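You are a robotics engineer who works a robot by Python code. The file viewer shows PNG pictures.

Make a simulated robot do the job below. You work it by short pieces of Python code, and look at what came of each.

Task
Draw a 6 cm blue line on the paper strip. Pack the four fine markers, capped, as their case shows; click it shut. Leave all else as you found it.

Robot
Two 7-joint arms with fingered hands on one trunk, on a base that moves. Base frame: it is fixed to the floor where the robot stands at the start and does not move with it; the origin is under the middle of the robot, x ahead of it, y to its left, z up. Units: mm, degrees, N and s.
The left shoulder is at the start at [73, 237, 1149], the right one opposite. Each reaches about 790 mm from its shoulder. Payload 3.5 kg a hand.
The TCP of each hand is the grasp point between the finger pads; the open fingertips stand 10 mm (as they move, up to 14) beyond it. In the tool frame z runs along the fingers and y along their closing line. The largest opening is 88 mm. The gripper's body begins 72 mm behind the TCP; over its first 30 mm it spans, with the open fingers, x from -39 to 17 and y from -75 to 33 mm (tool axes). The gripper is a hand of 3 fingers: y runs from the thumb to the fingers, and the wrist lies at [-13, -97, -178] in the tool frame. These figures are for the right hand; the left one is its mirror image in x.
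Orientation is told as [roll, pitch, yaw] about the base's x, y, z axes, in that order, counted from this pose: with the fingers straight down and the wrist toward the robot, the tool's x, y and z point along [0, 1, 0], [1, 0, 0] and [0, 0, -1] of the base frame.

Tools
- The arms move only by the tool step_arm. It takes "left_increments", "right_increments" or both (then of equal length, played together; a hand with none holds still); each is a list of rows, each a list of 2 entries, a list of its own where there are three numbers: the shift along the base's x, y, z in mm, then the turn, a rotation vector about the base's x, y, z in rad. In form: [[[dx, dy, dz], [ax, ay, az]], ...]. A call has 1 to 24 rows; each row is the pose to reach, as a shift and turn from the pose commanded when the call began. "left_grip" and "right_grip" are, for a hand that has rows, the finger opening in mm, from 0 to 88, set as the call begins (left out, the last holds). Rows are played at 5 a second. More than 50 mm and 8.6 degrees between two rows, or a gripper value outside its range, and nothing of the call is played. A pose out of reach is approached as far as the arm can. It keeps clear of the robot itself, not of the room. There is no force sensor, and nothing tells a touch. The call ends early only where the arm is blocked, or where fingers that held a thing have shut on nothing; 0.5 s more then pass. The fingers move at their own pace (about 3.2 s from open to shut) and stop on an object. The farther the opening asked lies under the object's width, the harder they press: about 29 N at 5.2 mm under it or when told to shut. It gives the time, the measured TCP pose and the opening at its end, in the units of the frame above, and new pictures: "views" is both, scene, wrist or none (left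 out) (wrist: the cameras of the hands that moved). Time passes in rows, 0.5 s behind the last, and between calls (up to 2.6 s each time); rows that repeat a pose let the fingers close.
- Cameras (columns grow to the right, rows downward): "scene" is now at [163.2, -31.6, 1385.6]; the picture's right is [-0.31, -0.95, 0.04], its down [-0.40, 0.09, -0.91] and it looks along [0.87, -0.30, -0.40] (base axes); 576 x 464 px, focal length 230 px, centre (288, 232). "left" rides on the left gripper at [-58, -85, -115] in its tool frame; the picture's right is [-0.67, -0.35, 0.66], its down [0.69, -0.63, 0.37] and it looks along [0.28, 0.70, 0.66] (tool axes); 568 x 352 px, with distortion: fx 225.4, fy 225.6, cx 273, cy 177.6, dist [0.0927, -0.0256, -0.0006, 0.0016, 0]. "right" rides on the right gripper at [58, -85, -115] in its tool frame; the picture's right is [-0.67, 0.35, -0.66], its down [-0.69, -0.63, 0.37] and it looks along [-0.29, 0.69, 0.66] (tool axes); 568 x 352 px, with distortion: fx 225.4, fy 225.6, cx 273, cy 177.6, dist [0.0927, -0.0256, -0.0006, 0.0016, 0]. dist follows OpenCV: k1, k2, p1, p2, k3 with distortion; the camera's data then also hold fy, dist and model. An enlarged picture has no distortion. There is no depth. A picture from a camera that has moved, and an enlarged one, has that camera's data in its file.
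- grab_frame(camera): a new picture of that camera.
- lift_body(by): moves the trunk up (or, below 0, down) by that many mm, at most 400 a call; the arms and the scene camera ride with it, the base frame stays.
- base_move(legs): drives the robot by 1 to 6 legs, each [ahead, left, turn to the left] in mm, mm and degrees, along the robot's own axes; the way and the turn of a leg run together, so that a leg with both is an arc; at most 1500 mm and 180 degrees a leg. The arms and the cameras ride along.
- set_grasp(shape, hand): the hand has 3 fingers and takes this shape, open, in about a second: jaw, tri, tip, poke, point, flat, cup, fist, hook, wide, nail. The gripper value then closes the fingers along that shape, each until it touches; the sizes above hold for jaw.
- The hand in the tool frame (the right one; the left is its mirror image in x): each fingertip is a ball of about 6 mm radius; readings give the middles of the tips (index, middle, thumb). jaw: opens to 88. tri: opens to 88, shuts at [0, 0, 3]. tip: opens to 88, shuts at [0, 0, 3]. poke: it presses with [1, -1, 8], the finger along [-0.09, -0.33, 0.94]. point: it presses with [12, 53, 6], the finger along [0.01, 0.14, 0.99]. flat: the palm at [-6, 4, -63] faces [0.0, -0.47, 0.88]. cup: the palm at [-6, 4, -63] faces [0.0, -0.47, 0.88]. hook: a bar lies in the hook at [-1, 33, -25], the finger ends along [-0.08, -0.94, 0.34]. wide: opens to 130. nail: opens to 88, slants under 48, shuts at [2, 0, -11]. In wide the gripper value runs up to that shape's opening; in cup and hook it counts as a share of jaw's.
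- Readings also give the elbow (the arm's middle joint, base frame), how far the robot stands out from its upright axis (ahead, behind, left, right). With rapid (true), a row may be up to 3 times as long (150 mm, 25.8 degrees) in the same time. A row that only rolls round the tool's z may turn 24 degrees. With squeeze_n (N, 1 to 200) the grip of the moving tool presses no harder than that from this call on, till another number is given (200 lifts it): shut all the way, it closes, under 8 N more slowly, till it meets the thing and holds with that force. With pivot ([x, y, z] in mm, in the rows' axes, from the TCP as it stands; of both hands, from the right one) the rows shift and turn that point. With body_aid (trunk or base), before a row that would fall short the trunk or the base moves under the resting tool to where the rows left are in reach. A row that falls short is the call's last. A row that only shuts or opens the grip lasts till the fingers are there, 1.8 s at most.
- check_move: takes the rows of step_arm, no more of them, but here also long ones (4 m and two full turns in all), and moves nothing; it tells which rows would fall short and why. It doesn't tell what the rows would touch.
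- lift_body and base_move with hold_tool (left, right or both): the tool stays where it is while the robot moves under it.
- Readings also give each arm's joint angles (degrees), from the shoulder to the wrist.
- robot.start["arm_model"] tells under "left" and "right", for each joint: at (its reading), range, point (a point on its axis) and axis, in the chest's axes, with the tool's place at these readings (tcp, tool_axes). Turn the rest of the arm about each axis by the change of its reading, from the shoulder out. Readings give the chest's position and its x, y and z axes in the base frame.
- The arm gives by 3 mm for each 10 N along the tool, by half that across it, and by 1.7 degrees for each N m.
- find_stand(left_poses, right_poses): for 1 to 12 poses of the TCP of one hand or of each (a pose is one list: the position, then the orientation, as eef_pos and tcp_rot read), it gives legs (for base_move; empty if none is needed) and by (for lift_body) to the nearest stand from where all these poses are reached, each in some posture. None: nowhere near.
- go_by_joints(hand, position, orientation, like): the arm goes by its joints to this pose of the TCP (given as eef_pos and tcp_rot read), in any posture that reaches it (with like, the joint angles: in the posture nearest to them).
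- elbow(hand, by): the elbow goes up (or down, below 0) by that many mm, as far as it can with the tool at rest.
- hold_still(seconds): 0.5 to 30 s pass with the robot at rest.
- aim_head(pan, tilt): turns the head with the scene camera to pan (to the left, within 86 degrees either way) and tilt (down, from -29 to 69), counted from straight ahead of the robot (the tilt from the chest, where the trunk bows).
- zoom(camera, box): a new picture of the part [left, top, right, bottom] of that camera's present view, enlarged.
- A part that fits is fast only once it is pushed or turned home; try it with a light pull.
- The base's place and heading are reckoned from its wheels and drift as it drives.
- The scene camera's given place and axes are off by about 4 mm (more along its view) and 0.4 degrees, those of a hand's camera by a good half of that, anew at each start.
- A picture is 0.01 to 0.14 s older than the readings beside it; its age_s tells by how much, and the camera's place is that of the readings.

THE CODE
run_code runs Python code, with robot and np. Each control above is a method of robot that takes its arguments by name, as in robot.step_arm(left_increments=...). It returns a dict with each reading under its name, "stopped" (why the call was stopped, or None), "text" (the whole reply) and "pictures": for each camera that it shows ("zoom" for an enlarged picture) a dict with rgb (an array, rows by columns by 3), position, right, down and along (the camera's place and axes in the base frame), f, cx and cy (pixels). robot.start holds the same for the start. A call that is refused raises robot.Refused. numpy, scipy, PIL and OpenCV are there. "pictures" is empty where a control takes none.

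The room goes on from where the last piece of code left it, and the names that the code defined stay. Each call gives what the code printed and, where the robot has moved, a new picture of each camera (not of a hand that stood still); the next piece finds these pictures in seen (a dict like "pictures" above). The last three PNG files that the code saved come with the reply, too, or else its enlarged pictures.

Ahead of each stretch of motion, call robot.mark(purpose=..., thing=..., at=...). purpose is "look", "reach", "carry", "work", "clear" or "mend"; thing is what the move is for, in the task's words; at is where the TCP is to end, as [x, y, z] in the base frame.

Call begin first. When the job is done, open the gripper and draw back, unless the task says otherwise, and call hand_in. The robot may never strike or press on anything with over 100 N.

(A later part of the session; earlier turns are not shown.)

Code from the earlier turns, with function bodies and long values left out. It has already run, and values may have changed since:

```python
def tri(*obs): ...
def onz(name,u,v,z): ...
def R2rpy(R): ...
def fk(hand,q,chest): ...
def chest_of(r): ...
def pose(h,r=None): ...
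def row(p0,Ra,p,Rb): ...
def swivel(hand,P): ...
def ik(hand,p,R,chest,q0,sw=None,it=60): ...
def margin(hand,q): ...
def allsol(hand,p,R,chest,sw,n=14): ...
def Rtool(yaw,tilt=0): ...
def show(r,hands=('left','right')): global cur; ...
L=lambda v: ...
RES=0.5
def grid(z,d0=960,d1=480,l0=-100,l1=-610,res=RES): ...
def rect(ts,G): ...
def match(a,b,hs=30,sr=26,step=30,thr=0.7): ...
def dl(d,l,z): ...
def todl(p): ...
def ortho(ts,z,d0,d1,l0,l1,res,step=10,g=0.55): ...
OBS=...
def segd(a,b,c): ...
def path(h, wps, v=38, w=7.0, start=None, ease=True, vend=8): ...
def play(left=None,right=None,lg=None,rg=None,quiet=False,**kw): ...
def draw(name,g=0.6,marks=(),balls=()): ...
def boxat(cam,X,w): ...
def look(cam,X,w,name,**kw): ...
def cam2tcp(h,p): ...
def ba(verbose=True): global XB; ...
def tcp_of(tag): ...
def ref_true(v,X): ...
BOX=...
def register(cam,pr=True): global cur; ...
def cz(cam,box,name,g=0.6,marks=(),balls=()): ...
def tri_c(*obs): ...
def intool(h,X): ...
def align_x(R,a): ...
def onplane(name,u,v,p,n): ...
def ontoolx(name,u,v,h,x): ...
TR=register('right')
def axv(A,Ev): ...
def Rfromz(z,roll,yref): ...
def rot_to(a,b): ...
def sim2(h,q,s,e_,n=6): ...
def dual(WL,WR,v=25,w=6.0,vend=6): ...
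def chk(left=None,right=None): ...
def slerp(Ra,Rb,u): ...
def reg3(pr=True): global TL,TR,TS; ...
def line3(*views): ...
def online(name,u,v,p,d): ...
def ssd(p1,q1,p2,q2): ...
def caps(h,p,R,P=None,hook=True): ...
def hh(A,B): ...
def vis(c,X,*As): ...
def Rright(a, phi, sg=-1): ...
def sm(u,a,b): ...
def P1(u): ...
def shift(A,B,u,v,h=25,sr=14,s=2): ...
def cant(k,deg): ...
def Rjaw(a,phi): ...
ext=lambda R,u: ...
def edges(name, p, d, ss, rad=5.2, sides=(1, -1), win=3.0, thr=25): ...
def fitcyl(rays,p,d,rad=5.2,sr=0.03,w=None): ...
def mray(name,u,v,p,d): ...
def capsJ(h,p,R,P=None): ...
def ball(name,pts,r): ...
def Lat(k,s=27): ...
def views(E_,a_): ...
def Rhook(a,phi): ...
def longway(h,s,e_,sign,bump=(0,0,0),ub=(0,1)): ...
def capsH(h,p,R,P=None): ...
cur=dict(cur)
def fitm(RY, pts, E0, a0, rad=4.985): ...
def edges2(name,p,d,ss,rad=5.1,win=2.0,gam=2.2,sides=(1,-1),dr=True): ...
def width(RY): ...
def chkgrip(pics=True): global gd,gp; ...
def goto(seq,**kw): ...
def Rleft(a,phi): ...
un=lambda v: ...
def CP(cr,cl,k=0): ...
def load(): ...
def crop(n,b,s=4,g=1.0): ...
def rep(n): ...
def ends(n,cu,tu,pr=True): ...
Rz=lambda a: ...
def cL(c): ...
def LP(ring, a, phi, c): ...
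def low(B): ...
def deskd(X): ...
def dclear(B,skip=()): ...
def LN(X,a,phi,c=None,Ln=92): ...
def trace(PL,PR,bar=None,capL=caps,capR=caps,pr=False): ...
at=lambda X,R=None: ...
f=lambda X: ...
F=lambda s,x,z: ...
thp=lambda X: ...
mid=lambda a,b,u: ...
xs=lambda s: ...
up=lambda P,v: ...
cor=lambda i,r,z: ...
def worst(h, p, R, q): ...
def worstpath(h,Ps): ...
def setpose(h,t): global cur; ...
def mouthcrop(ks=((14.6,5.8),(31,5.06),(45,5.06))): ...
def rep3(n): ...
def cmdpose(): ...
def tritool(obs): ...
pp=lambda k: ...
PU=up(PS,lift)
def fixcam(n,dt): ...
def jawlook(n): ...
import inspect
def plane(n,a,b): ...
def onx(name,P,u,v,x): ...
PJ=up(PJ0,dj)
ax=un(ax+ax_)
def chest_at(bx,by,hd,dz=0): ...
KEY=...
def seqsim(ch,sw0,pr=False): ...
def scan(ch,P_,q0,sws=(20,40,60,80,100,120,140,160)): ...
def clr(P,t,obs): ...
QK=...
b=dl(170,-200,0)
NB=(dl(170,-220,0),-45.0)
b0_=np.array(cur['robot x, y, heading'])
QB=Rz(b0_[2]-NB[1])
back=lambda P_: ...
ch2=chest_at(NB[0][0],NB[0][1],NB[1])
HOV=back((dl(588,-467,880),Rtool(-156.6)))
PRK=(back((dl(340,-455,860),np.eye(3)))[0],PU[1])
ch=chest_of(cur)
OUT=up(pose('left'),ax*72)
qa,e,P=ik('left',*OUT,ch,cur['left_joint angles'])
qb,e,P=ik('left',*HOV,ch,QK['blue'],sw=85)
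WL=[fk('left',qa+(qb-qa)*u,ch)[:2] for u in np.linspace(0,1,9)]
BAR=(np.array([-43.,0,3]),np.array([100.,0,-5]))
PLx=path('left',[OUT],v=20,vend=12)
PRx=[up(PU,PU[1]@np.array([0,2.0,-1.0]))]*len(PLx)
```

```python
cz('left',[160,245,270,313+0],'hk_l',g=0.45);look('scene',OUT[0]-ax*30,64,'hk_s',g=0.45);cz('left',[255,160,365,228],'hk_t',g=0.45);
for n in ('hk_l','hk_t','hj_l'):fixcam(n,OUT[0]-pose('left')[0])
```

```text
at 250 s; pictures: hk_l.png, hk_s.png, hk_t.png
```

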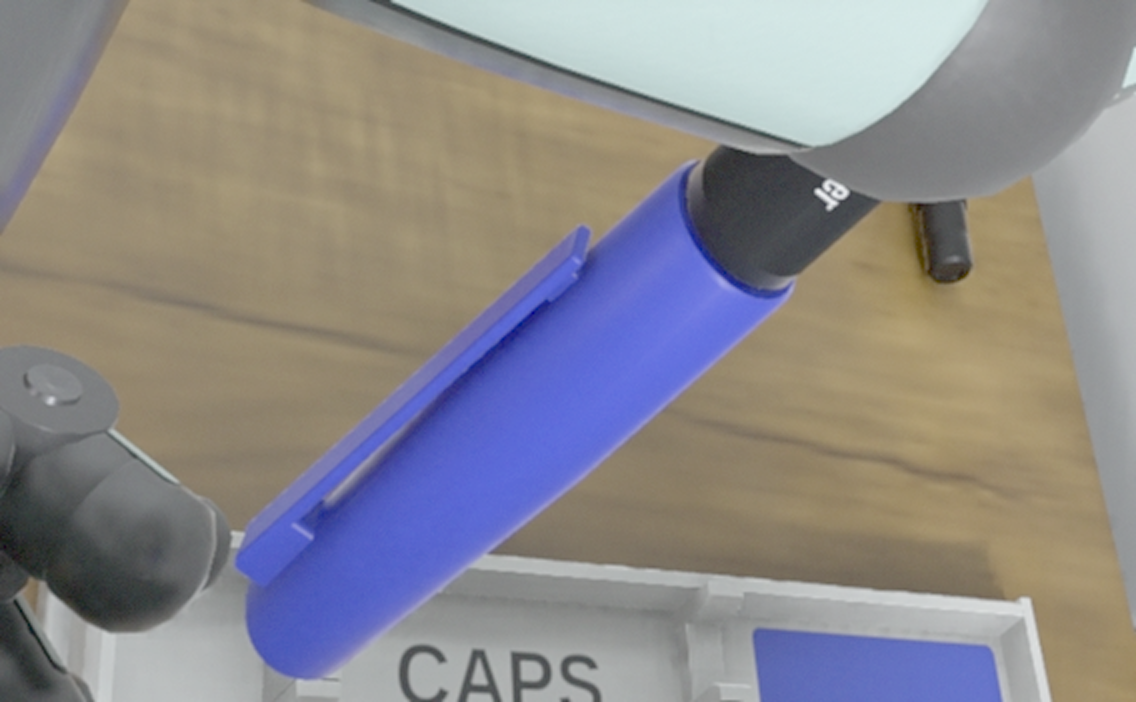

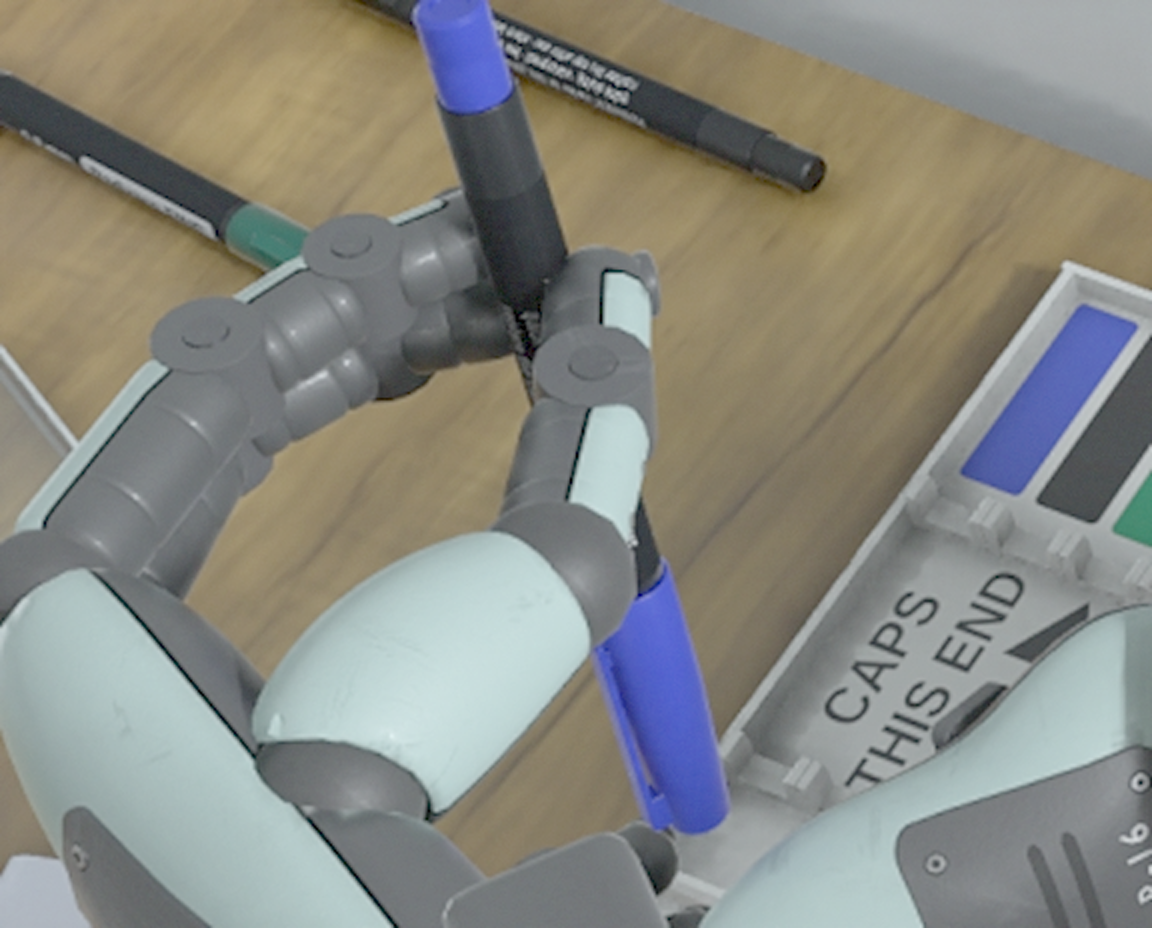

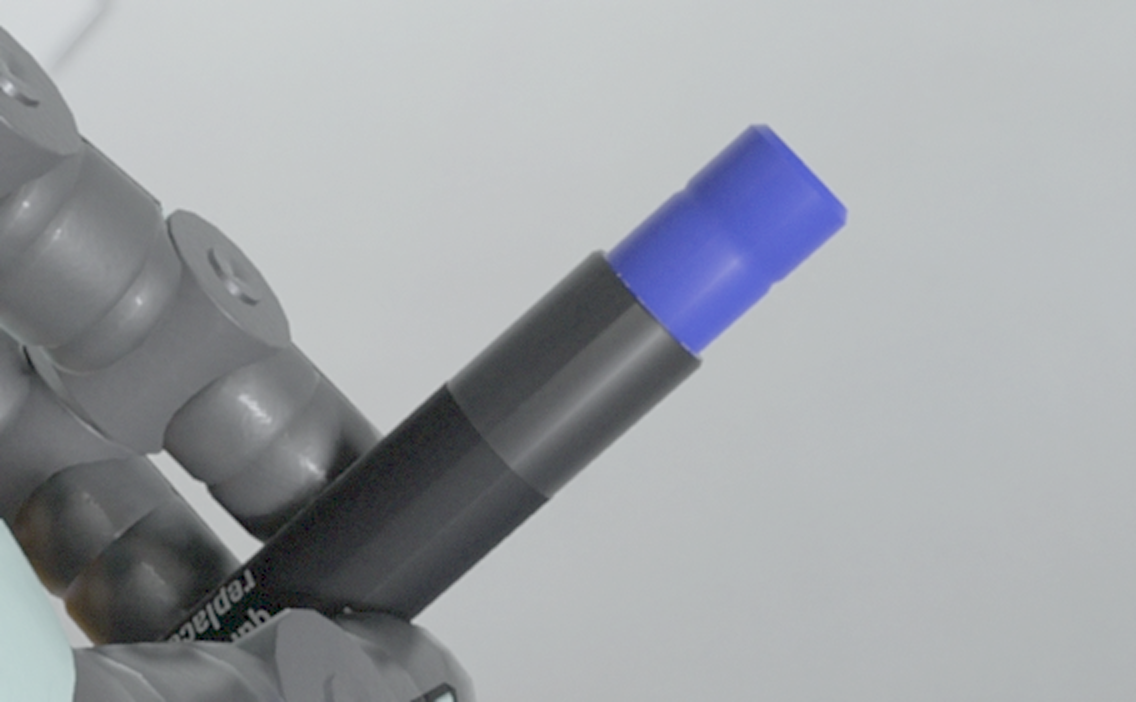

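```python
T,e=tri(('hk_t',806,166),('hj_s',493,161));Ec,e2=tri(('hk_l',292,633),('hk_s',698,808));print(e,e2,np.linalg.norm(T-Ec))
Rn=pose('left')[1];BAR=(Rn.T@(T-OUT[0]),Rn.T@(Ec-OUT[0]));print(BAR)
setpose('left',OUT[0]);setpose('right',PRx[-1][0])
us=np.linspace(0,1,9)
WL2=[(np.r_[p[:2],z_],R) for (p,R),z_ in zip(WL,[994,985,965,940,915,895,884,880,880])][1:]
WR2=[mid(pose('right'),PRK,u) for u in (0.03,0.15,0.33,0.52,0.7,0.85,0.96,1)]
PLx,PRx=dual(WL2,WR2,v=30,w=8.3,vend=12);print(len(PLx))
trace(PLx,PRx,bar=BAR,capL=capsJ,capR=capsH,pr=True);worstpath('left',PLx[::3]);worstpath('right',PRx[::4])
```

```text
[0.29 0.29] [1.66 1.66] 141.08229158489263
(array([-42.08,   4.02,   7.13]), array([97.95, -4.21, -8.03]))
25
[23.0, 29.0, 110.0, 81.0, 5.0, 204.0, 67.0, -367.0, 92.0] ('palm', 'flange')
[22.0, 29.0, 113.0, 83.0, 10.0, 210.0, 68.0, -367.0, 89.0] ('palm', 'flange')
[21.0, 29.0, 119.0, 87.0, 16.0, 217.0, 69.0, -366.0, 87.0] ('palm', 'flange')
[21.0, 30.0, 124.0, 90.0, 19.0, 213.0, 70.0, -366.0, 84.0] ('f1', 'flange')
[21.0, 31.0, 127.0, 90.0, 18.0, 205.0, 71.0, -364.0, 81.0] ('f1', 'flange')
[22.0, 32.0, 127.0, 92.0, 22.0, 197.0, 71.0, -362.0, 79.0] ('f1', 'flange')
[21.0, 33.0, 124.0, 95.0, 30.0, 189.0, 72.0, -360.0, 77.0] ('f1', 'flange')
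[19.0, 34.0, 121.0, 100.0, 40.0, 179.0, 73.0, -357.0, 75.0] ('f1', 'flange')
[19.0, 35.0, 119.0, 107.0, 53.0, 170.0, 75.0, -354.0, 75.0] ('f1', 'flange')
[19.0, 37.0, 114.0, 115.0, 65.0, 161.0, 78.0, -351.0, 75.0] ('f2', 'flange')
[21.0, 38.0, 108.0, 122.0, 78.0, 153.0, 82.0, -347.0, 75.0] ('f2', 'flange')
[24.0, 39.0, 103.0, 131.0, 92.0, 144.0, 87.0, -344.0, 76.0] ('f2', 'flange')
[27.0, 40.0, 99.0, 140.0, 106.0, 137.0, 92.0, -340.0, 76.0] ('f2', 'palm')
[29.0, 41.0, 95.0, 144.0, 119.0, 131.0, 98.0, -336.0, 76.0] ('f2', 'palm')
[32.0, 42.0, 91.0, 150.0, 135.0, 124.0, 105.0, -332.0, 76.0] ('f2', 'palm')
[34.0, 42.0, 89.0, 155.0, 149.0, 120.0, 110.0, -329.0, 76.0] ('f2', 'palm')
[36.0, 41.0, 88.0, 160.0, 164.0, 117.0, 114.0, -325.0, 77.0] ('f2', 'palm')
[37.0, 39.0, 87.0, 165.0, 180.0, 114.0, 118.0, -321.0, 77.0] ('f2', 'palm')
[39.0, 38.0, 87.0, 170.0, 195.0, 113.0, 122.0, -318.0, 77.0] ('f2', 'f1')
[39.0, 36.0, 88.0, 175.0, 211.0, 112.0, 126.0, -315.0, 77.0] ('f2', 'f1')
[37.0, 35.0, 89.0, 180.0, 222.0, 111.0, 129.0, -312.0, 77.0] ('f2', 'f1')
[34.0, 34.0, 91.0, 185.0, 227.0, 112.0, 131.0, -310.0, 76.0] ('f2', 'f1')
[32.0, 34.0, 94.0, 190.0, 227.0, 113.0, 133.0, -309.0, 76.0] ('f2', 'f1')
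[30.0, 34.0, 96.0, 193.0, 224.0, 113.0, 134.0, -308.0, 76.0] ('f2', 'f1')
[29.0, 33.0, 93.0, 195.0, 222.0, 113.0, 134.0, -308.0, 76.0] ('f2', 'f1')
25 rows; min [mL mR flowers hh bar deskL deskR elbR sw] [19.0, 29.0, 87.0, 81.0, 5.0, 111.0, 67.0, -367.0, 75.0] end [  31.   63.  -32.   95.  135. -102.  -56.] [   6.   24.  -46.  111.  101.  -43. -128.]
left [(92, 38, -139, (44, 44)), (83, 44, -138, (44, 35)), (74, 46, -144, (36, 14)), (70, 48, -149, (114, 58)), (71, 51, -144, (99, 71)), (71, 55, -135, (89, 59)), (71, 57, -125, (87, 59)), (70, 58, -115, (91, 46)), (69, 58, -108, (93, 33))]
right [(28, 5, -59, (125, -32)), (29, 7, -57, (124, 65)), (30, 12, -52, (115, -30)), (31, 17, -48, (110, -29)), (30, 21, -45, (119, -30)), (29, 23, -43, (132, -31)), (29, 24, -42, (136, -31))]
at 250 s; pictures: none, as the robot has not moved
```

```python
WL2=[(np.r_[p[:2],z_],R) for (p,R),z_ in zip(WL,[994,978,940,903,877,864,862,866,875])][1:]
WR2=[mid(pose('right'),PRK,u) for u in (0.08,0.25,0.43,0.6,0.75,0.88,0.96,1)]
PLx,PRx=dual(WL2,WR2,v=32,w=8.5,vend=16);print(len(PLx))
trace(PLx,PRx,bar=BAR,capL=capsJ,capR=capsH,pr=True);worstpath('left',PLx[::2])
print(min(segd(p+R@BAR[0],p+R@BAR[1],np.array(c))-ro for p,R in PLx for c,ro in OBS),min((p+R@BAR[1])[2] for p,R in PLx))
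if len(PLx)<=24:chk(PLx,PRx)
```

```text
24
[23.0, 29.0, 110.0, 80.0, 5.0, 203.0, 68.0, -367.0, 92.0] ('palm', 'flange')
[22.0, 29.0, 111.0, 79.0, 12.0, 208.0, 70.0, -366.0, 89.0] ('palm', 'flange')
[22.0, 30.0, 115.0, 80.0, 17.0, 212.0, 70.0, -365.0, 87.0] ('palm', 'flange')
[22.0, 31.0, 116.0, 77.0, 13.0, 203.0, 71.0, -363.0, 84.0] ('f1', 'flange')
[23.0, 32.0, 112.0, 71.0, 15.0, 188.0, 72.0, -360.0, 82.0] ('f1', 'flange')
[25.0, 34.0, 107.0, 70.0, 28.0, 173.0, 73.0, -358.0, 80.0] ('f1', 'flange')
[26.0, 35.0, 100.0, 73.0, 41.0, 158.0, 75.0, -355.0, 79.0] ('f1', 'flange')
[27.0, 36.0, 94.0, 78.0, 56.0, 145.0, 78.0, -351.0, 77.0] ('f2', 'flange')
[29.0, 38.0, 90.0, 85.0, 73.0, 131.0, 81.0, -348.0, 77.0] ('f2', 'flange')
[30.0, 39.0, 83.0, 94.0, 84.0, 121.0, 86.0, -345.0, 77.0] ('f2', 'flange')
[31.0, 40.0, 77.0, 105.0, 98.0, 112.0, 91.0, -341.0, 77.0] ('f2', 'flange')
[32.0, 41.0, 72.0, 118.0, 112.0, 104.0, 96.0, -338.0, 77.0] ('f2', 'flange')
[33.0, 42.0, 70.0, 130.0, 123.0, 99.0, 102.0, -334.0, 77.0] ('f2', 'flange')
[34.0, 42.0, 68.0, 143.0, 136.0, 95.0, 108.0, -331.0, 78.0] ('f2', 'palm')
[36.0, 42.0, 67.0, 149.0, 150.0, 92.0, 112.0, -327.0, 78.0] ('f2', 'palm')
[37.0, 41.0, 68.0, 154.0, 164.0, 92.0, 115.0, -324.0, 78.0] ('f2', 'palm')
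[39.0, 39.0, 70.0, 160.0, 178.0, 91.0, 119.0, -320.0, 79.0] ('f2', 'palm')
[40.0, 37.0, 72.0, 166.0, 193.0, 92.0, 123.0, -317.0, 79.0] ('f2', 'f1')
[42.0, 36.0, 75.0, 170.0, 207.0, 94.0, 126.0, -315.0, 79.0] ('f2', 'f1')
[40.0, 35.0, 78.0, 175.0, 221.0, 96.0, 129.0, -312.0, 79.0] ('f2', 'f1')
[36.0, 35.0, 82.0, 182.0, 227.0, 99.0, 131.0, -311.0, 80.0] ('f2', 'f1')
[33.0, 34.0, 87.0, 188.0, 228.0, 103.0, 132.0, -309.0, 80.0] ('f2', 'f1')
[30.0, 34.0, 91.0, 192.0, 225.0, 106.0, 133.0, -308.0, 80.0] ('f2', 'f1')
[29.0, 33.0, 91.0, 194.0, 222.0, 108.0, 134.0, -308.0, 80.0] ('f2', 'f1')
24 rows; min [mL mR flowers hh bar deskL deskR elbR sw] [22.0, 29.0, 67.0, 70.0, 5.0, 91.0, 68.0, -367.0, 77.0] end [ 33.  64. -37.  94. 135. -98. -59.] [   6.   24.  -46.  111.  101.  -43. -128.]
left [(92, 38, -139, (44, 44)), (87, 42, -138, (44, 39)), (81, 44, -137, (37, 21)), (77, 46, -137, (32, 17)), (74, 47, -136, (27, 14)), (73, 49, -136, (77, 49)), (73, 51, -133, (70, 49)), (74, 54, -128, (67, 50)), (74, 56, -122, (70, 50)), (75, 58, -116, (75, 51)), (75, 60, -110, (82, 39)), (75, 61, -104, (91, 39))]
57.886326182292194 845.6220589901982
['left hand would fall short: row 23 (row 23: joint 3, 5 at its end (1 is at the shoulder); short by 1.0 mm and 7.0 degrees; another posture of the arm reaches the last pose; with body_aid the robot looks for a place from which the rows are in reach)']
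at 250 s; pictures: scene
```

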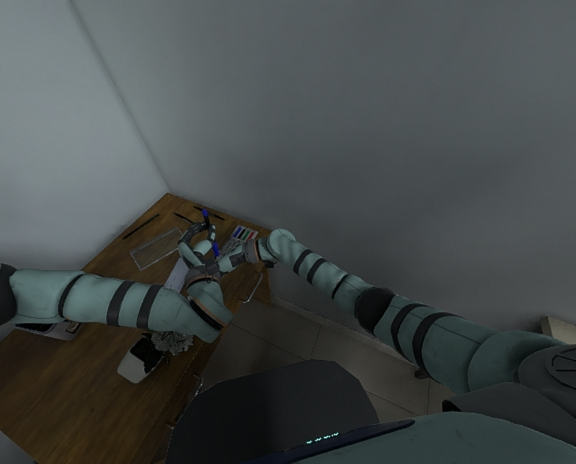

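```python
r=robot.check_move(left_increments=[row(*pose('left'),*q) for q in PLx[:14]]);print(r['text']);print(r.keys())
for n in (20,21,22):chk(PLx[:n])
# other variants
for zs_ in ([994,947,903,867,841,828,830,848,875],[994,985,965,940,915,895,884,880,880]):
    W_=[(np.r_[p[:2],z_],R) for (p,R),z_ in zip(WL,zs_)][1:];chk(W_)
```

```text
every row is in reach
left fingertips at the last pose, as now bent (base frame): [[702.0, 60.0, 859.0], [696.0, 48.0, 855.0], [712.0, 47.0, 870.0]]
dict_keys(['stopped', 'text', 'every row is in reach', 'left fingertips at the last pose, as now bent (base frame)', 'pictures'])
['every row is in reach']
['every row is in reach']
['every row is in reach']
['left hand would fall short: row 8 (row 8: joint 3, 5 at its end (1 is at the shoulder); short by 2.0 mm and 3.0 degrees; another posture of the arm reaches the last pose; with body_aid the robot looks for a place from which the rows are in reach)']
['left hand would fall short: row 8 (row 8: joint 3, 5 at its end (1 is at the shoulder); short by 1.0 mm and 4.0 degrees; another posture of the arm reaches the last pose; with body_aid the robot looks for a place from which the rows are in reach)']
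at 250 s; pictures: scene
```

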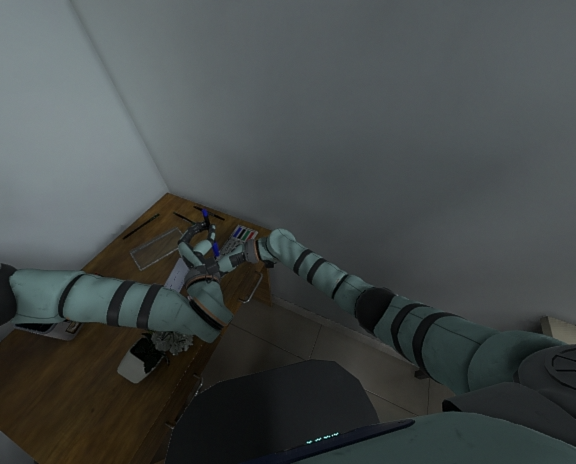

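```python
n=14
play(left=PLx[:n],right=PRx[:n]);
cz('left',[150,150,410,311],'hl_l',g=0.45)
setpose('left',PLx[n-1][0]);setpose('right',PRx[n-1][0]);chk(PLx[n:],PRx[n:]);trace(PLx[n:],PRx[n:],bar=BAR,capL=capsJ,capR=capsH);
```

```text
t 253.2 stopped: None
  left [705.3, 52.6, 867.2] [-18.9, 34.9, 142.1] w 10.1 q [48.2, 57.3, -58.9, 109.9, 101.1, -121.0, -75.4] elb [624.4, 290.2, 1098.7] l 18 sw 82 tips [[-4.9, 11.3, 2.4], [9.7, 10.9, 2.9], [-1.3, -7.8, 1.9]]
  right [528.3, -79.2, 857.3] [-68.1, -14.4, 104.5] w 7.1 q [14.8, 19.5, -43.8, 99.9, 106.5, -45.8, -128.8] elb [125.2, -308.7, 923.9] l -333 sw 30 tips [[7.1, 0.2, -38.4], [-11.0, -1.0, -34.2], [40.5, 41.3, -34.8]]
  chest [187.4, 24.5, 1206.8] [0.8566, -0.5095, -0.0818] base [191.7, 20.7, -30.8] [459.0, 264.0, 520.0, 388.0]
["left joints allow a turn about the tool's z of: [170.0, -180.0]", "right joints allow a turn about the tool's z of: [80.0, -290.0]"]
['every row is in reach']
10 rows; min [mL mR flowers hh bar deskL deskR elbR sw] [28.0, 34.0, 67.0, 149.0, 150.0, 91.0, 112.0, -327.0, 82.0] end [ 35.  67. -42.  95. 136. -93. -62.] [   6.   24.  -46.  110.  101.  -43. -128.]
at 254 s; pictures: scene, right, left, hl_l.png
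```

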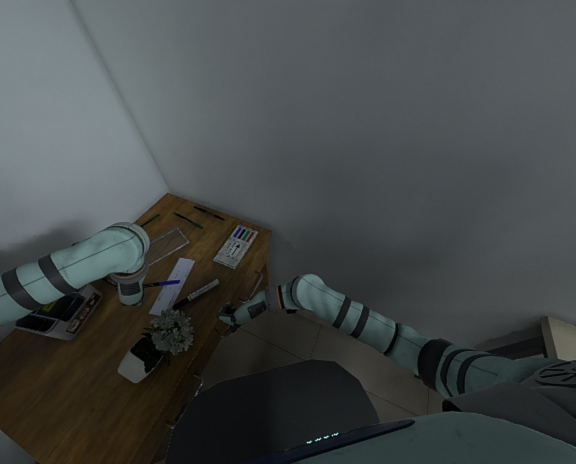

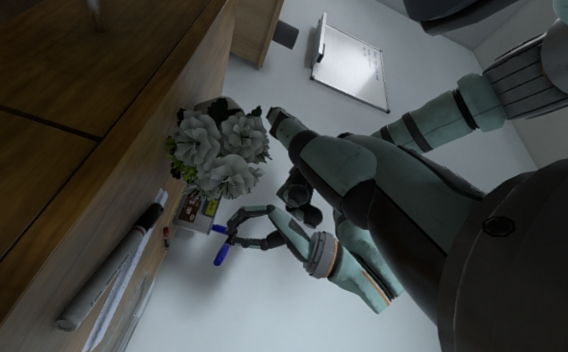

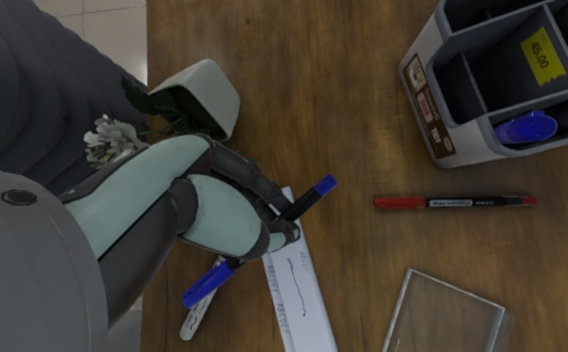

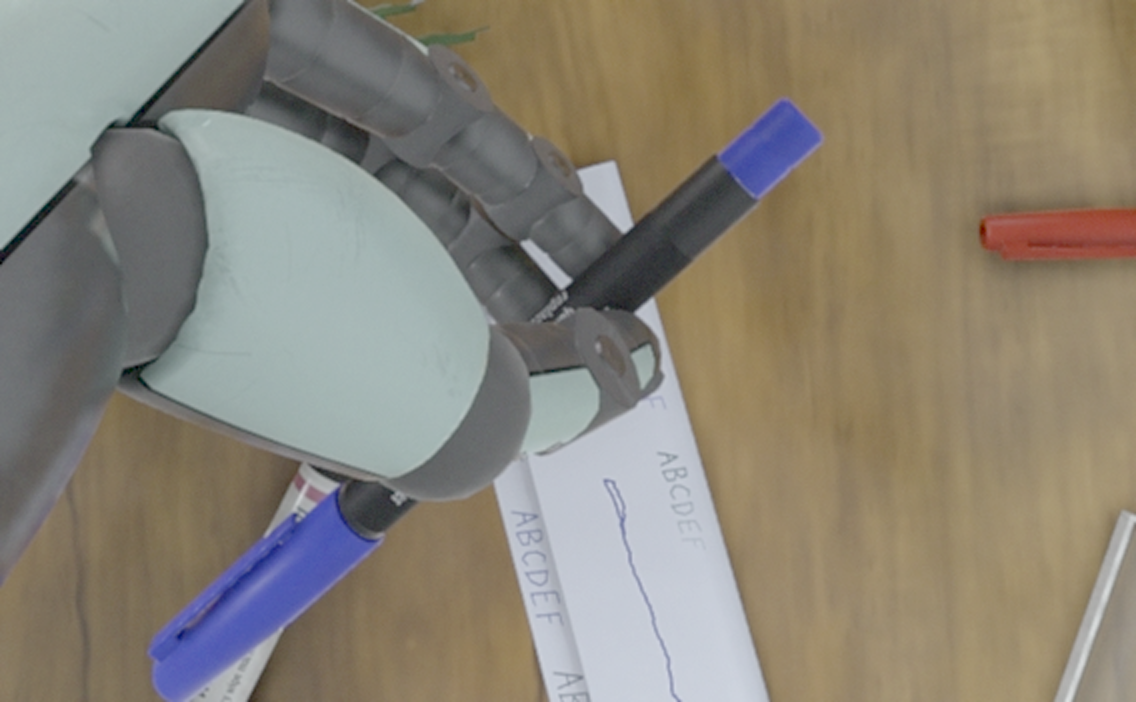

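```python
CL,CR=PLx[n-1],PRx[n-1]
TL=register('left');TS=register('scene')
cz('left',[60,30,280,166],'pt_l1',g=0.5);cz('left',[350,130,568,265],'red_l1',g=0.5);cz('left',[350,217,568,352],'lid_l1',g=0.5);cz('left',[330,20,568,180],'tidy_l1',g=0.5)
cz('scene',[105,295,225,392],'pt_s1',g=0.5);cz('right',[130,85,330,209],'pt_r1',g=0.5);cz('scene',[190,200,286,277],'case_s1',g=0.5);cz('scene',[115,200,211,277],'lid_s1',g=0.5)
TLa,TSa=TL,TS
cur=dict(cur);cur['left_tcp_rot']=L(R2rpy(CL[1]));setpose('left',CL[0]);setpose('right',CR[0])
play(left=PLx[n:],right=PRx[n:]);
cz('left',[150,150,410,311],'hm_l',g=0.45)
for nm in ('pt_l1','case_s1'):draw(nm,0.5)
```

```text
left reg n 543 e [-1.16  0.99 -0.27 -0.06  0.16 -0.06] res 0.05
  tcp [704.36  54.11 866.38] dl [ 667.92 -230.07  866.38] [-18.82  35.04 142.04]
scene reg n 1000 e [-0.43  0.5   0.22 -0.01 -0.01 -0.01] res 0.04
t 266.6 stopped: None
  left [675.6, 78.1, 874.8] [0.2, 0.1, -143.0] w 9.6 q [35.0, 66.9, -41.4, 94.6, 136.3, -93.6, -62.1] elb [592.0, 357.6, 1109.2] l 93 sw 84 tips [[-4.9, 11.3, 2.4], [8.9, 11.7, 2.7], [-1.3, -7.8, 1.9]]
  right [472.5, -62.1, 861.1] [-68.1, -14.4, 104.6] w 7.1 q [6.6, 24.0, -46.3, 110.9, 100.1, -43.0, -126.5] elb [73.3, -304.1, 922.5] l -308 sw 28 tips [[7.1, 0.2, -38.4], [-11.0, -1.0, -34.2], [40.5, 41.3, -34.8]]
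  chest [186.2, 25.4, 1205.9] [0.8566, -0.5095, -0.0812] base [191.7, 20.7, -30.8] [497.0, 264.0, 566.0, 413.0]
["left joints allow a turn about the tool's z of: [180.0, -170.0]", "right joints allow a turn about the tool's z of: [70.0, -290.0]"]
at 267 s; pictures: scene, right, left, hm_l.png, pt_l1.png, case_s1.png
```

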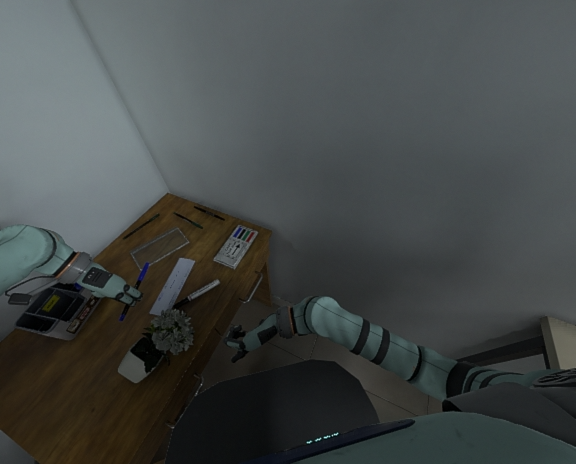

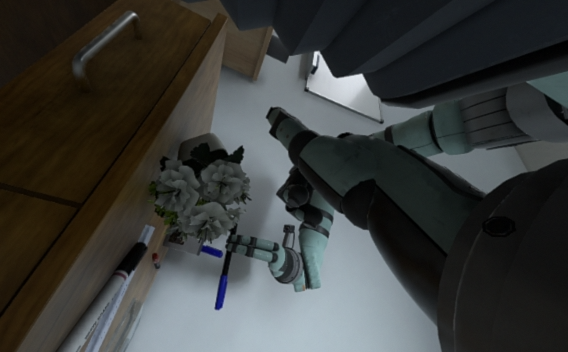

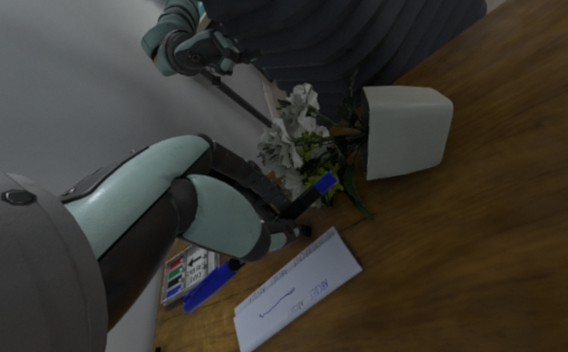

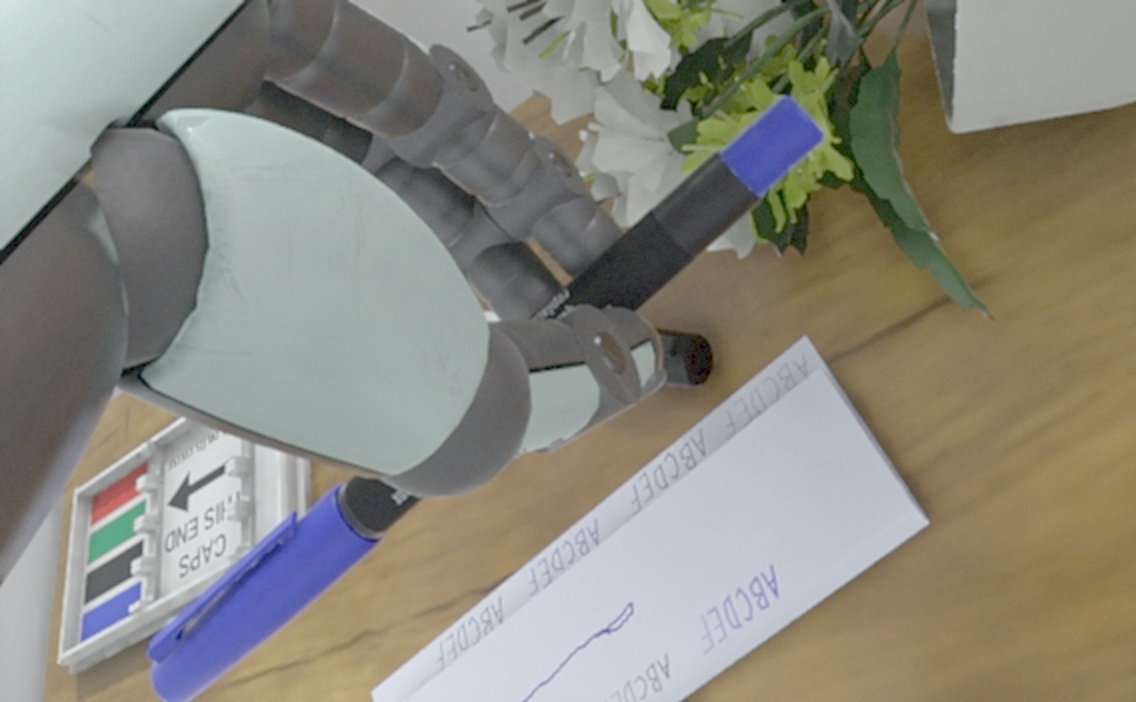

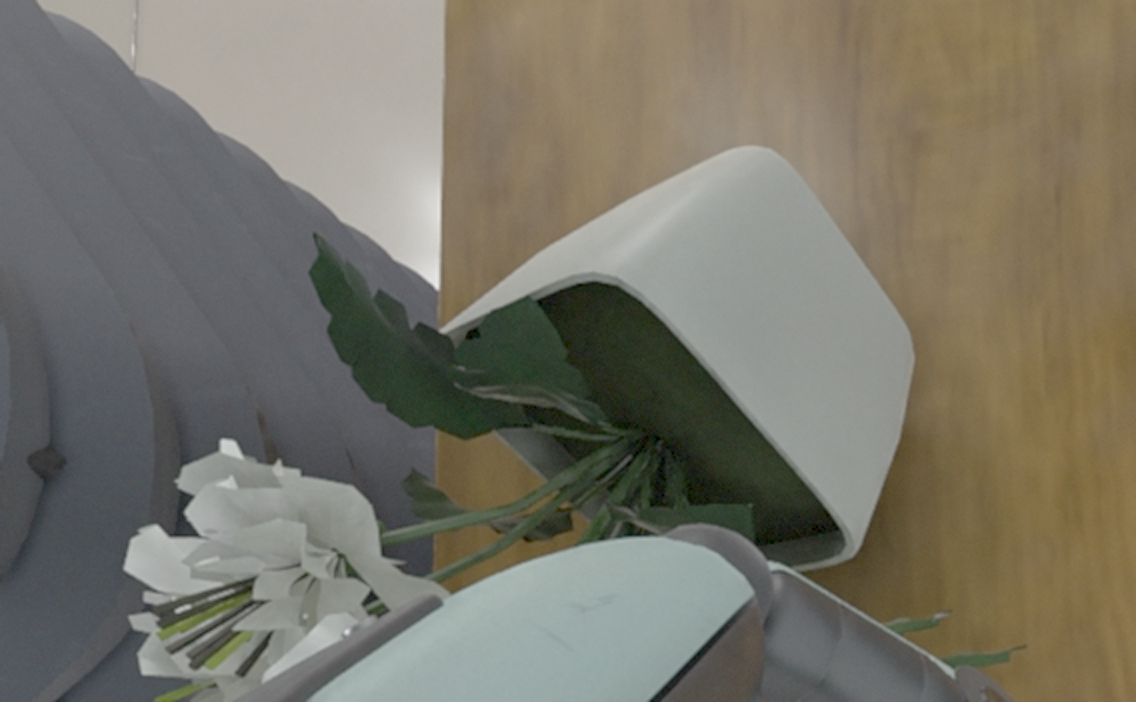

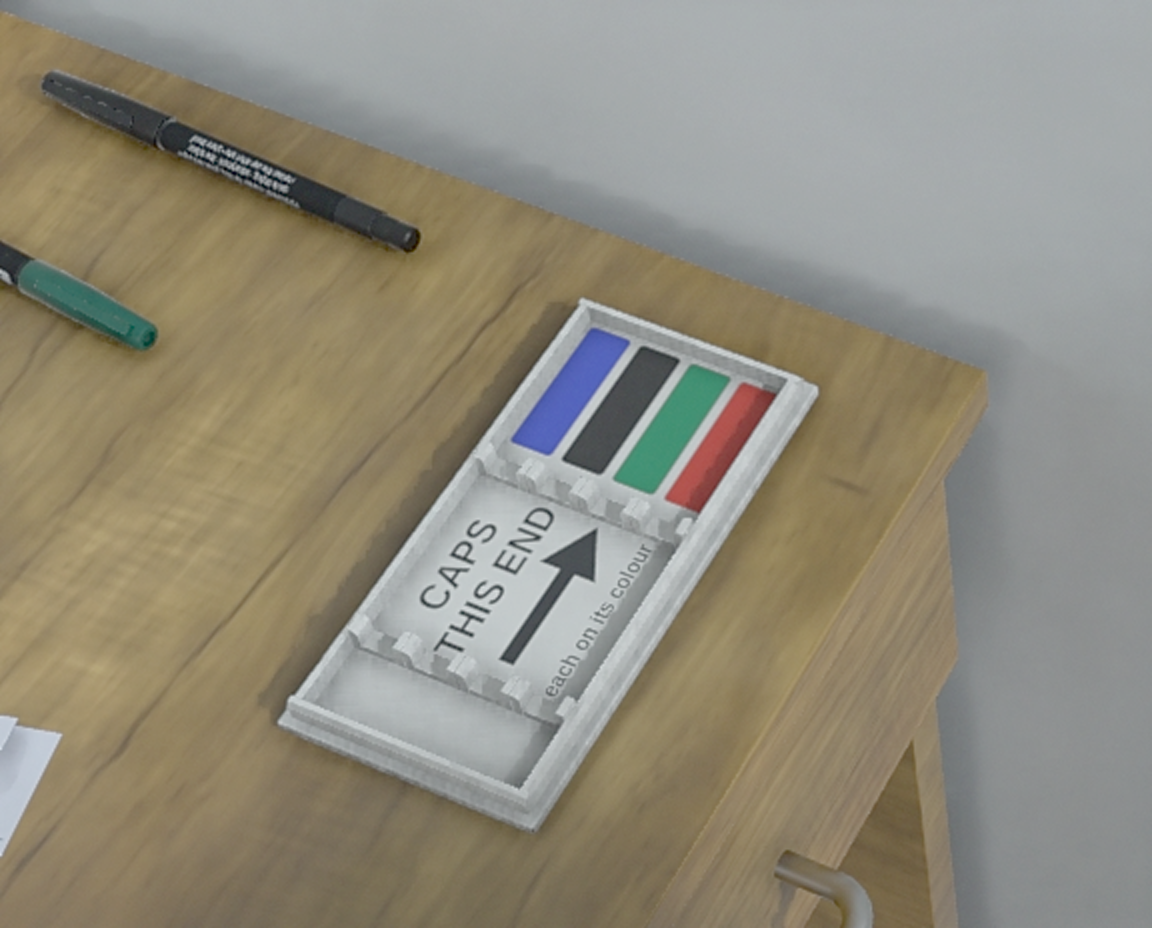

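```python
CL,CR=PLx[-1],PRx[-1]
reg3();TLb,TRb,TSb=TL,TR,TS;PLb=pose('left')
cz('left',[290,60,490,184],'pt_l2',g=0.5);cz('left',[230,60,400,215],'pt_l3',g=0.5);cz('right',[110,125,310,249],'pt_r2',g=0.5)
cz('left',[150,155,410,316],'hm_l',g=0.45);look('scene',CL[0]+CL[1]@[28,0,0],96,'hm_s',g=0.45);look('right',CL[0]+CL[1]@[28,0,0],190,'hm_r',g=0.5);
```

```text
left reg n 232 e [-0.5   1.97  0.51 -0.05 -0.04  0.02] res 0.03
  tcp [673.48  80.81 874.06] dl [ 650.18 -193.3   874.06] [   0.37    0.08 -143.01]
right reg n 4 e [-0.72  1.    0.    0.03  0.02  0.13] res 0.08
  tcp [470.95 -60.97 862.19] dl [ 408.   -242.99  862.19] [-68.19 -14.52 104.69]
scene reg n 1279 e [-0.52  0.51  0.19 -0.01 -0.02 -0.02] res 0.04
at 275 s; pictures: hm_l.png, hm_s.png, hm_r.png
```

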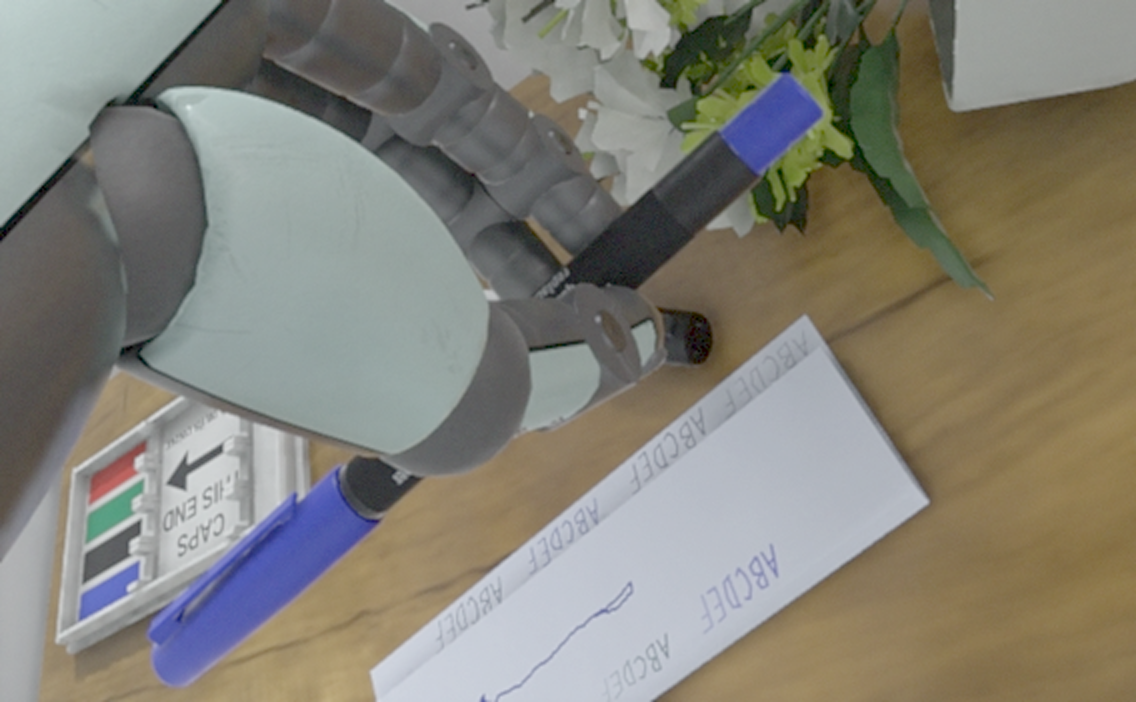

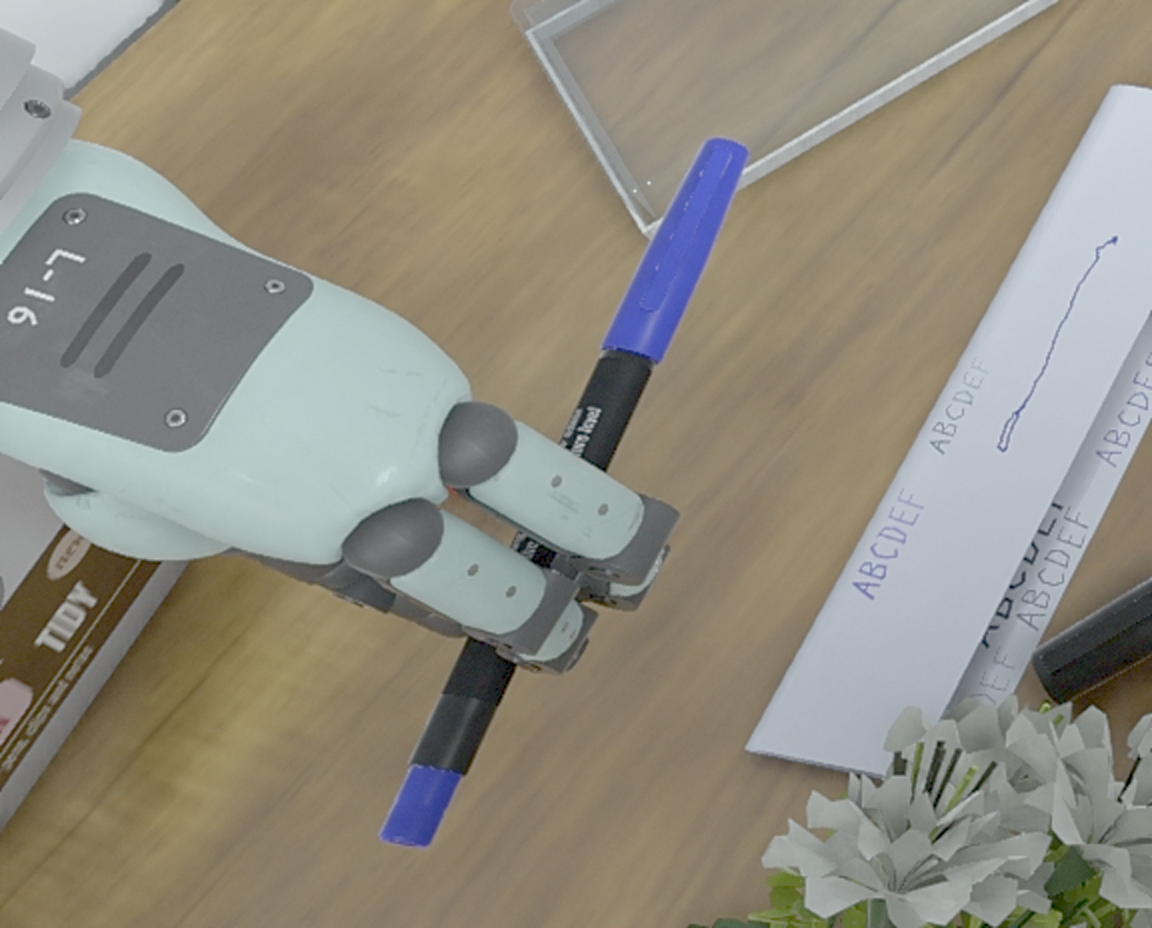

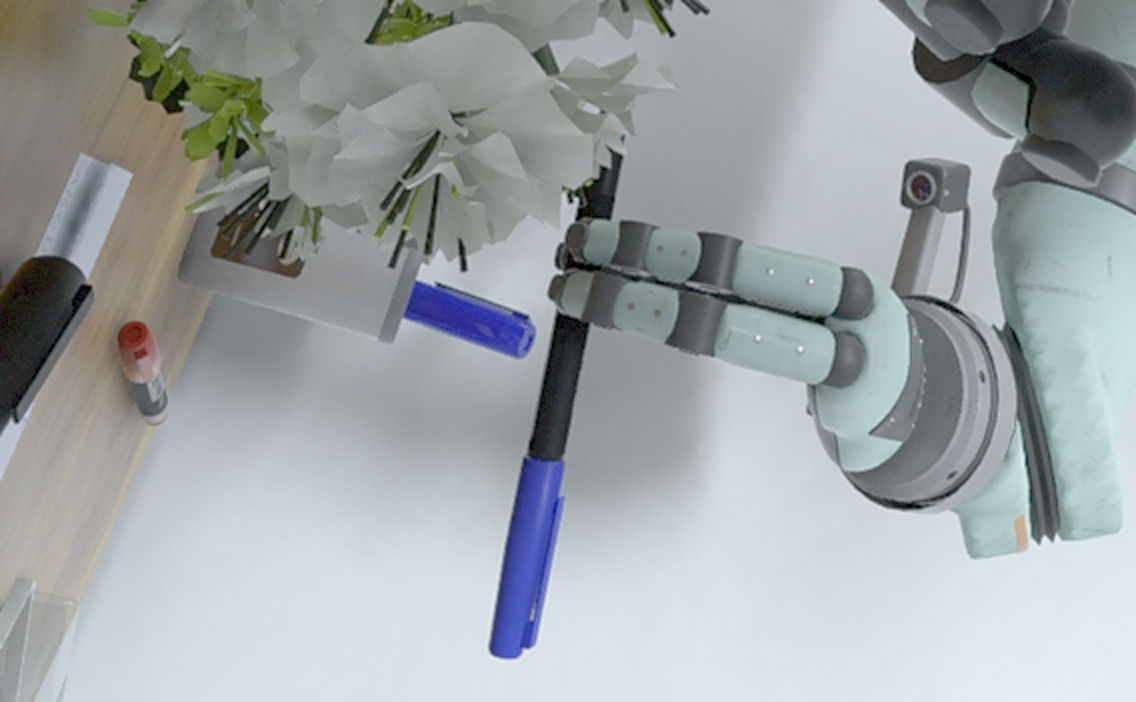

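```python
T,e=tri(('hm_l',807,91),('hm_s',405,840));Ec,e2=tri(('hm_l',171,666),('hm_s',729,147),('hm_r',504,654));Mo,e3=tri(('hm_l',361,491),('hm_s',632,352),('hm_r',545,459))
print(e,e2,e3,np.linalg.norm(T-Ec),np.linalg.norm(Mo-Ec))
BAR=(intool('left',T),intool('left',Ec));print(BAR,intool('left',Mo))
Rc_,e=tri(('td_s',764,501),('td_r',362,241),('hm_r',133,335));print('red cap',Rc_,e,onz('td_s',764,501,755.4),onz('td_s',432,323,754.7),np.linalg.norm(onz('td_s',764,501,755.4)-onz('td_s',432,323,754.7)))
dw=NB[0][:2]-b0_[:2];th_=NB[1]-b0_[2];leg=(Rz(b0_[2]+th_/2).T@np.r_[dw,0])[:2]/np.sinc(np.radians(th_/2)/np.pi);print(leg,th_)
robot.mark(purpose='carry',thing='blue marker',at=L(dl(588,-467,770)))
r=robot.base_move(legs=[[float(leg[0]),float(leg[1]),float(th_)]]);show(r)
```

```text
[0.41 0.41] [0.48 0.29 0.25] [0.31 0.65 0.38] 141.86939935874497 46.73895385105015
(array([-43.13,   4.74,   6.26]), array([97.73, -4.56, -7.85])) [51.34 -1.17 -3.35]
red cap [785.49  96.91 755.3 ] [0.49 0.67 0.95] [785.29  96.39 755.4 ] [917.53 151.53 754.7 ] 143.27688702742222
[136.41 -90.86] -14.2
t 277.5 stopped: None
  left [727.7, -200.0, 873.1] [0.2, 0.1, -157.3] w 9.6 q [35.0, 66.8, -41.5, 94.5, 136.3, -93.6, -62.0] elb [716.9, 90.2, 1108.3] l -202 sw 84 tips [[-4.9, 11.3, 2.4], [9.4, 10.0, 2.6], [-1.3, -7.8, 1.9]]
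  right [498.0, -287.9, 861.8] [-67.9, -14.9, 90.3] w 7.0 q [6.7, 24.0, -46.3, 110.7, 100.2, -43.0, -126.3] elb [49.9, -423.0, 923.8] l -408 sw 28 tips [[7.1, 0.2, -38.4], [-11.0, -1.0, -34.2], [40.5, 41.3, -34.8]]
  chest [240.2, -131.7, 1208.2] [0.7049, -0.7045, -0.0827] base [245.5, -137.4, -44.9] [499.0, 250.0, 564.0, 414.0]
at 278 s; pictures: scene, right, left
```

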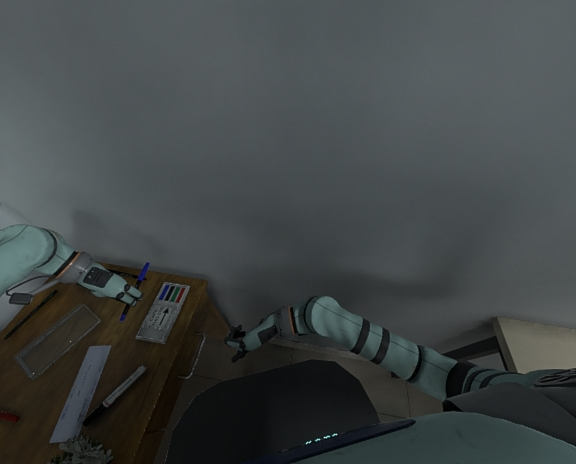

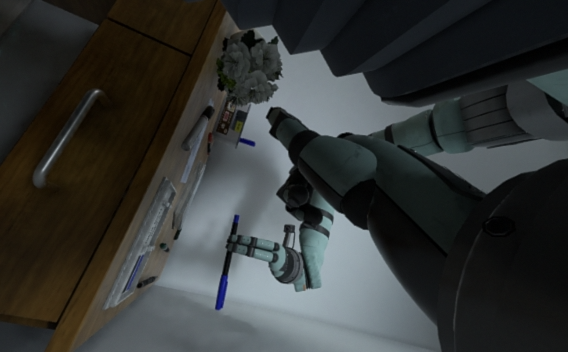

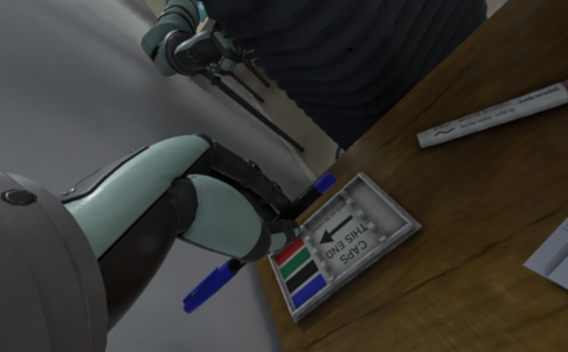

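```python
robot.mark(purpose='look',thing='case',at=cur['left_eef_pos'])
r=robot.aim_head(pan=48,tilt=52);show(r)
print(BOX,RES);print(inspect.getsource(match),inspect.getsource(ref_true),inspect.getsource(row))
```

```text
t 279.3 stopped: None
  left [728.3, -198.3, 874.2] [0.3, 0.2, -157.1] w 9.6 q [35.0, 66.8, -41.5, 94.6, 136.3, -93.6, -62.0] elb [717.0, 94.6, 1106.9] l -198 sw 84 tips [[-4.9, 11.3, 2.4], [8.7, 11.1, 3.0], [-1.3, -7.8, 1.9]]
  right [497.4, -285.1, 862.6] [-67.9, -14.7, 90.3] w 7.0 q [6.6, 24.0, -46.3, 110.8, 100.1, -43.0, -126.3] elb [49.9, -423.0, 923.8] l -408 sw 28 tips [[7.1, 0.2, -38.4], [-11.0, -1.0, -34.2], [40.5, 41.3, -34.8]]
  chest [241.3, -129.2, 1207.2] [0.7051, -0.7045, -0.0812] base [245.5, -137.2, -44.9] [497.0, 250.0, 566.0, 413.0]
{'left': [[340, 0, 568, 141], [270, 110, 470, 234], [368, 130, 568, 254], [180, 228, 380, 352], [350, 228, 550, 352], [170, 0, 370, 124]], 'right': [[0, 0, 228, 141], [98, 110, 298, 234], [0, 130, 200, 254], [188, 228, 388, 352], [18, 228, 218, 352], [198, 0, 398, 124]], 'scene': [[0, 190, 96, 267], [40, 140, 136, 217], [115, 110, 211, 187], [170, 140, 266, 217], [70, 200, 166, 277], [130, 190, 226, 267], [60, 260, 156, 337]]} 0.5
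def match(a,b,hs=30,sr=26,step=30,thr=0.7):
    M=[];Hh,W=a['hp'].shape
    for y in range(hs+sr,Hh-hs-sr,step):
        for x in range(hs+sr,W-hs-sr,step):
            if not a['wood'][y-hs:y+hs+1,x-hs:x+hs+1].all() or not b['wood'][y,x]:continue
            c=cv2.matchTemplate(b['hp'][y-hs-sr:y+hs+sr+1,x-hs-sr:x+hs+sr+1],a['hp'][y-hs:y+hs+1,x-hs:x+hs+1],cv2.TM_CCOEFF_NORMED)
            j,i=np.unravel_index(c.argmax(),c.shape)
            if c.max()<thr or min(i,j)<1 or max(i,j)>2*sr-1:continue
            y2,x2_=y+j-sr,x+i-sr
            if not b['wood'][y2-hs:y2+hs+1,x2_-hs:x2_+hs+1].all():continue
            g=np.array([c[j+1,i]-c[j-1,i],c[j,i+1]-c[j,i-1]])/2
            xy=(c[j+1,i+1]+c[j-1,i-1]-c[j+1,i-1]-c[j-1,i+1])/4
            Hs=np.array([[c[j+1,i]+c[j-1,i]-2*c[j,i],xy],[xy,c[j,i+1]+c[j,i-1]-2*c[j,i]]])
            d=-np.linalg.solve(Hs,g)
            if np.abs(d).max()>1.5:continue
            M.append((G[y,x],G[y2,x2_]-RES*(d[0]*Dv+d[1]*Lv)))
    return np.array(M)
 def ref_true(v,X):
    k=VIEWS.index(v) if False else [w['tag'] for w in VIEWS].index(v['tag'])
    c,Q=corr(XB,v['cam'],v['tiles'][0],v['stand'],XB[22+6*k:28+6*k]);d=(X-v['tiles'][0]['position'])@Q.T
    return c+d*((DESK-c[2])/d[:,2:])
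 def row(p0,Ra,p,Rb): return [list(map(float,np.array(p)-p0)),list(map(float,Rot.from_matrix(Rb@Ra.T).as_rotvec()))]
at 279 s; pictures: scene
```

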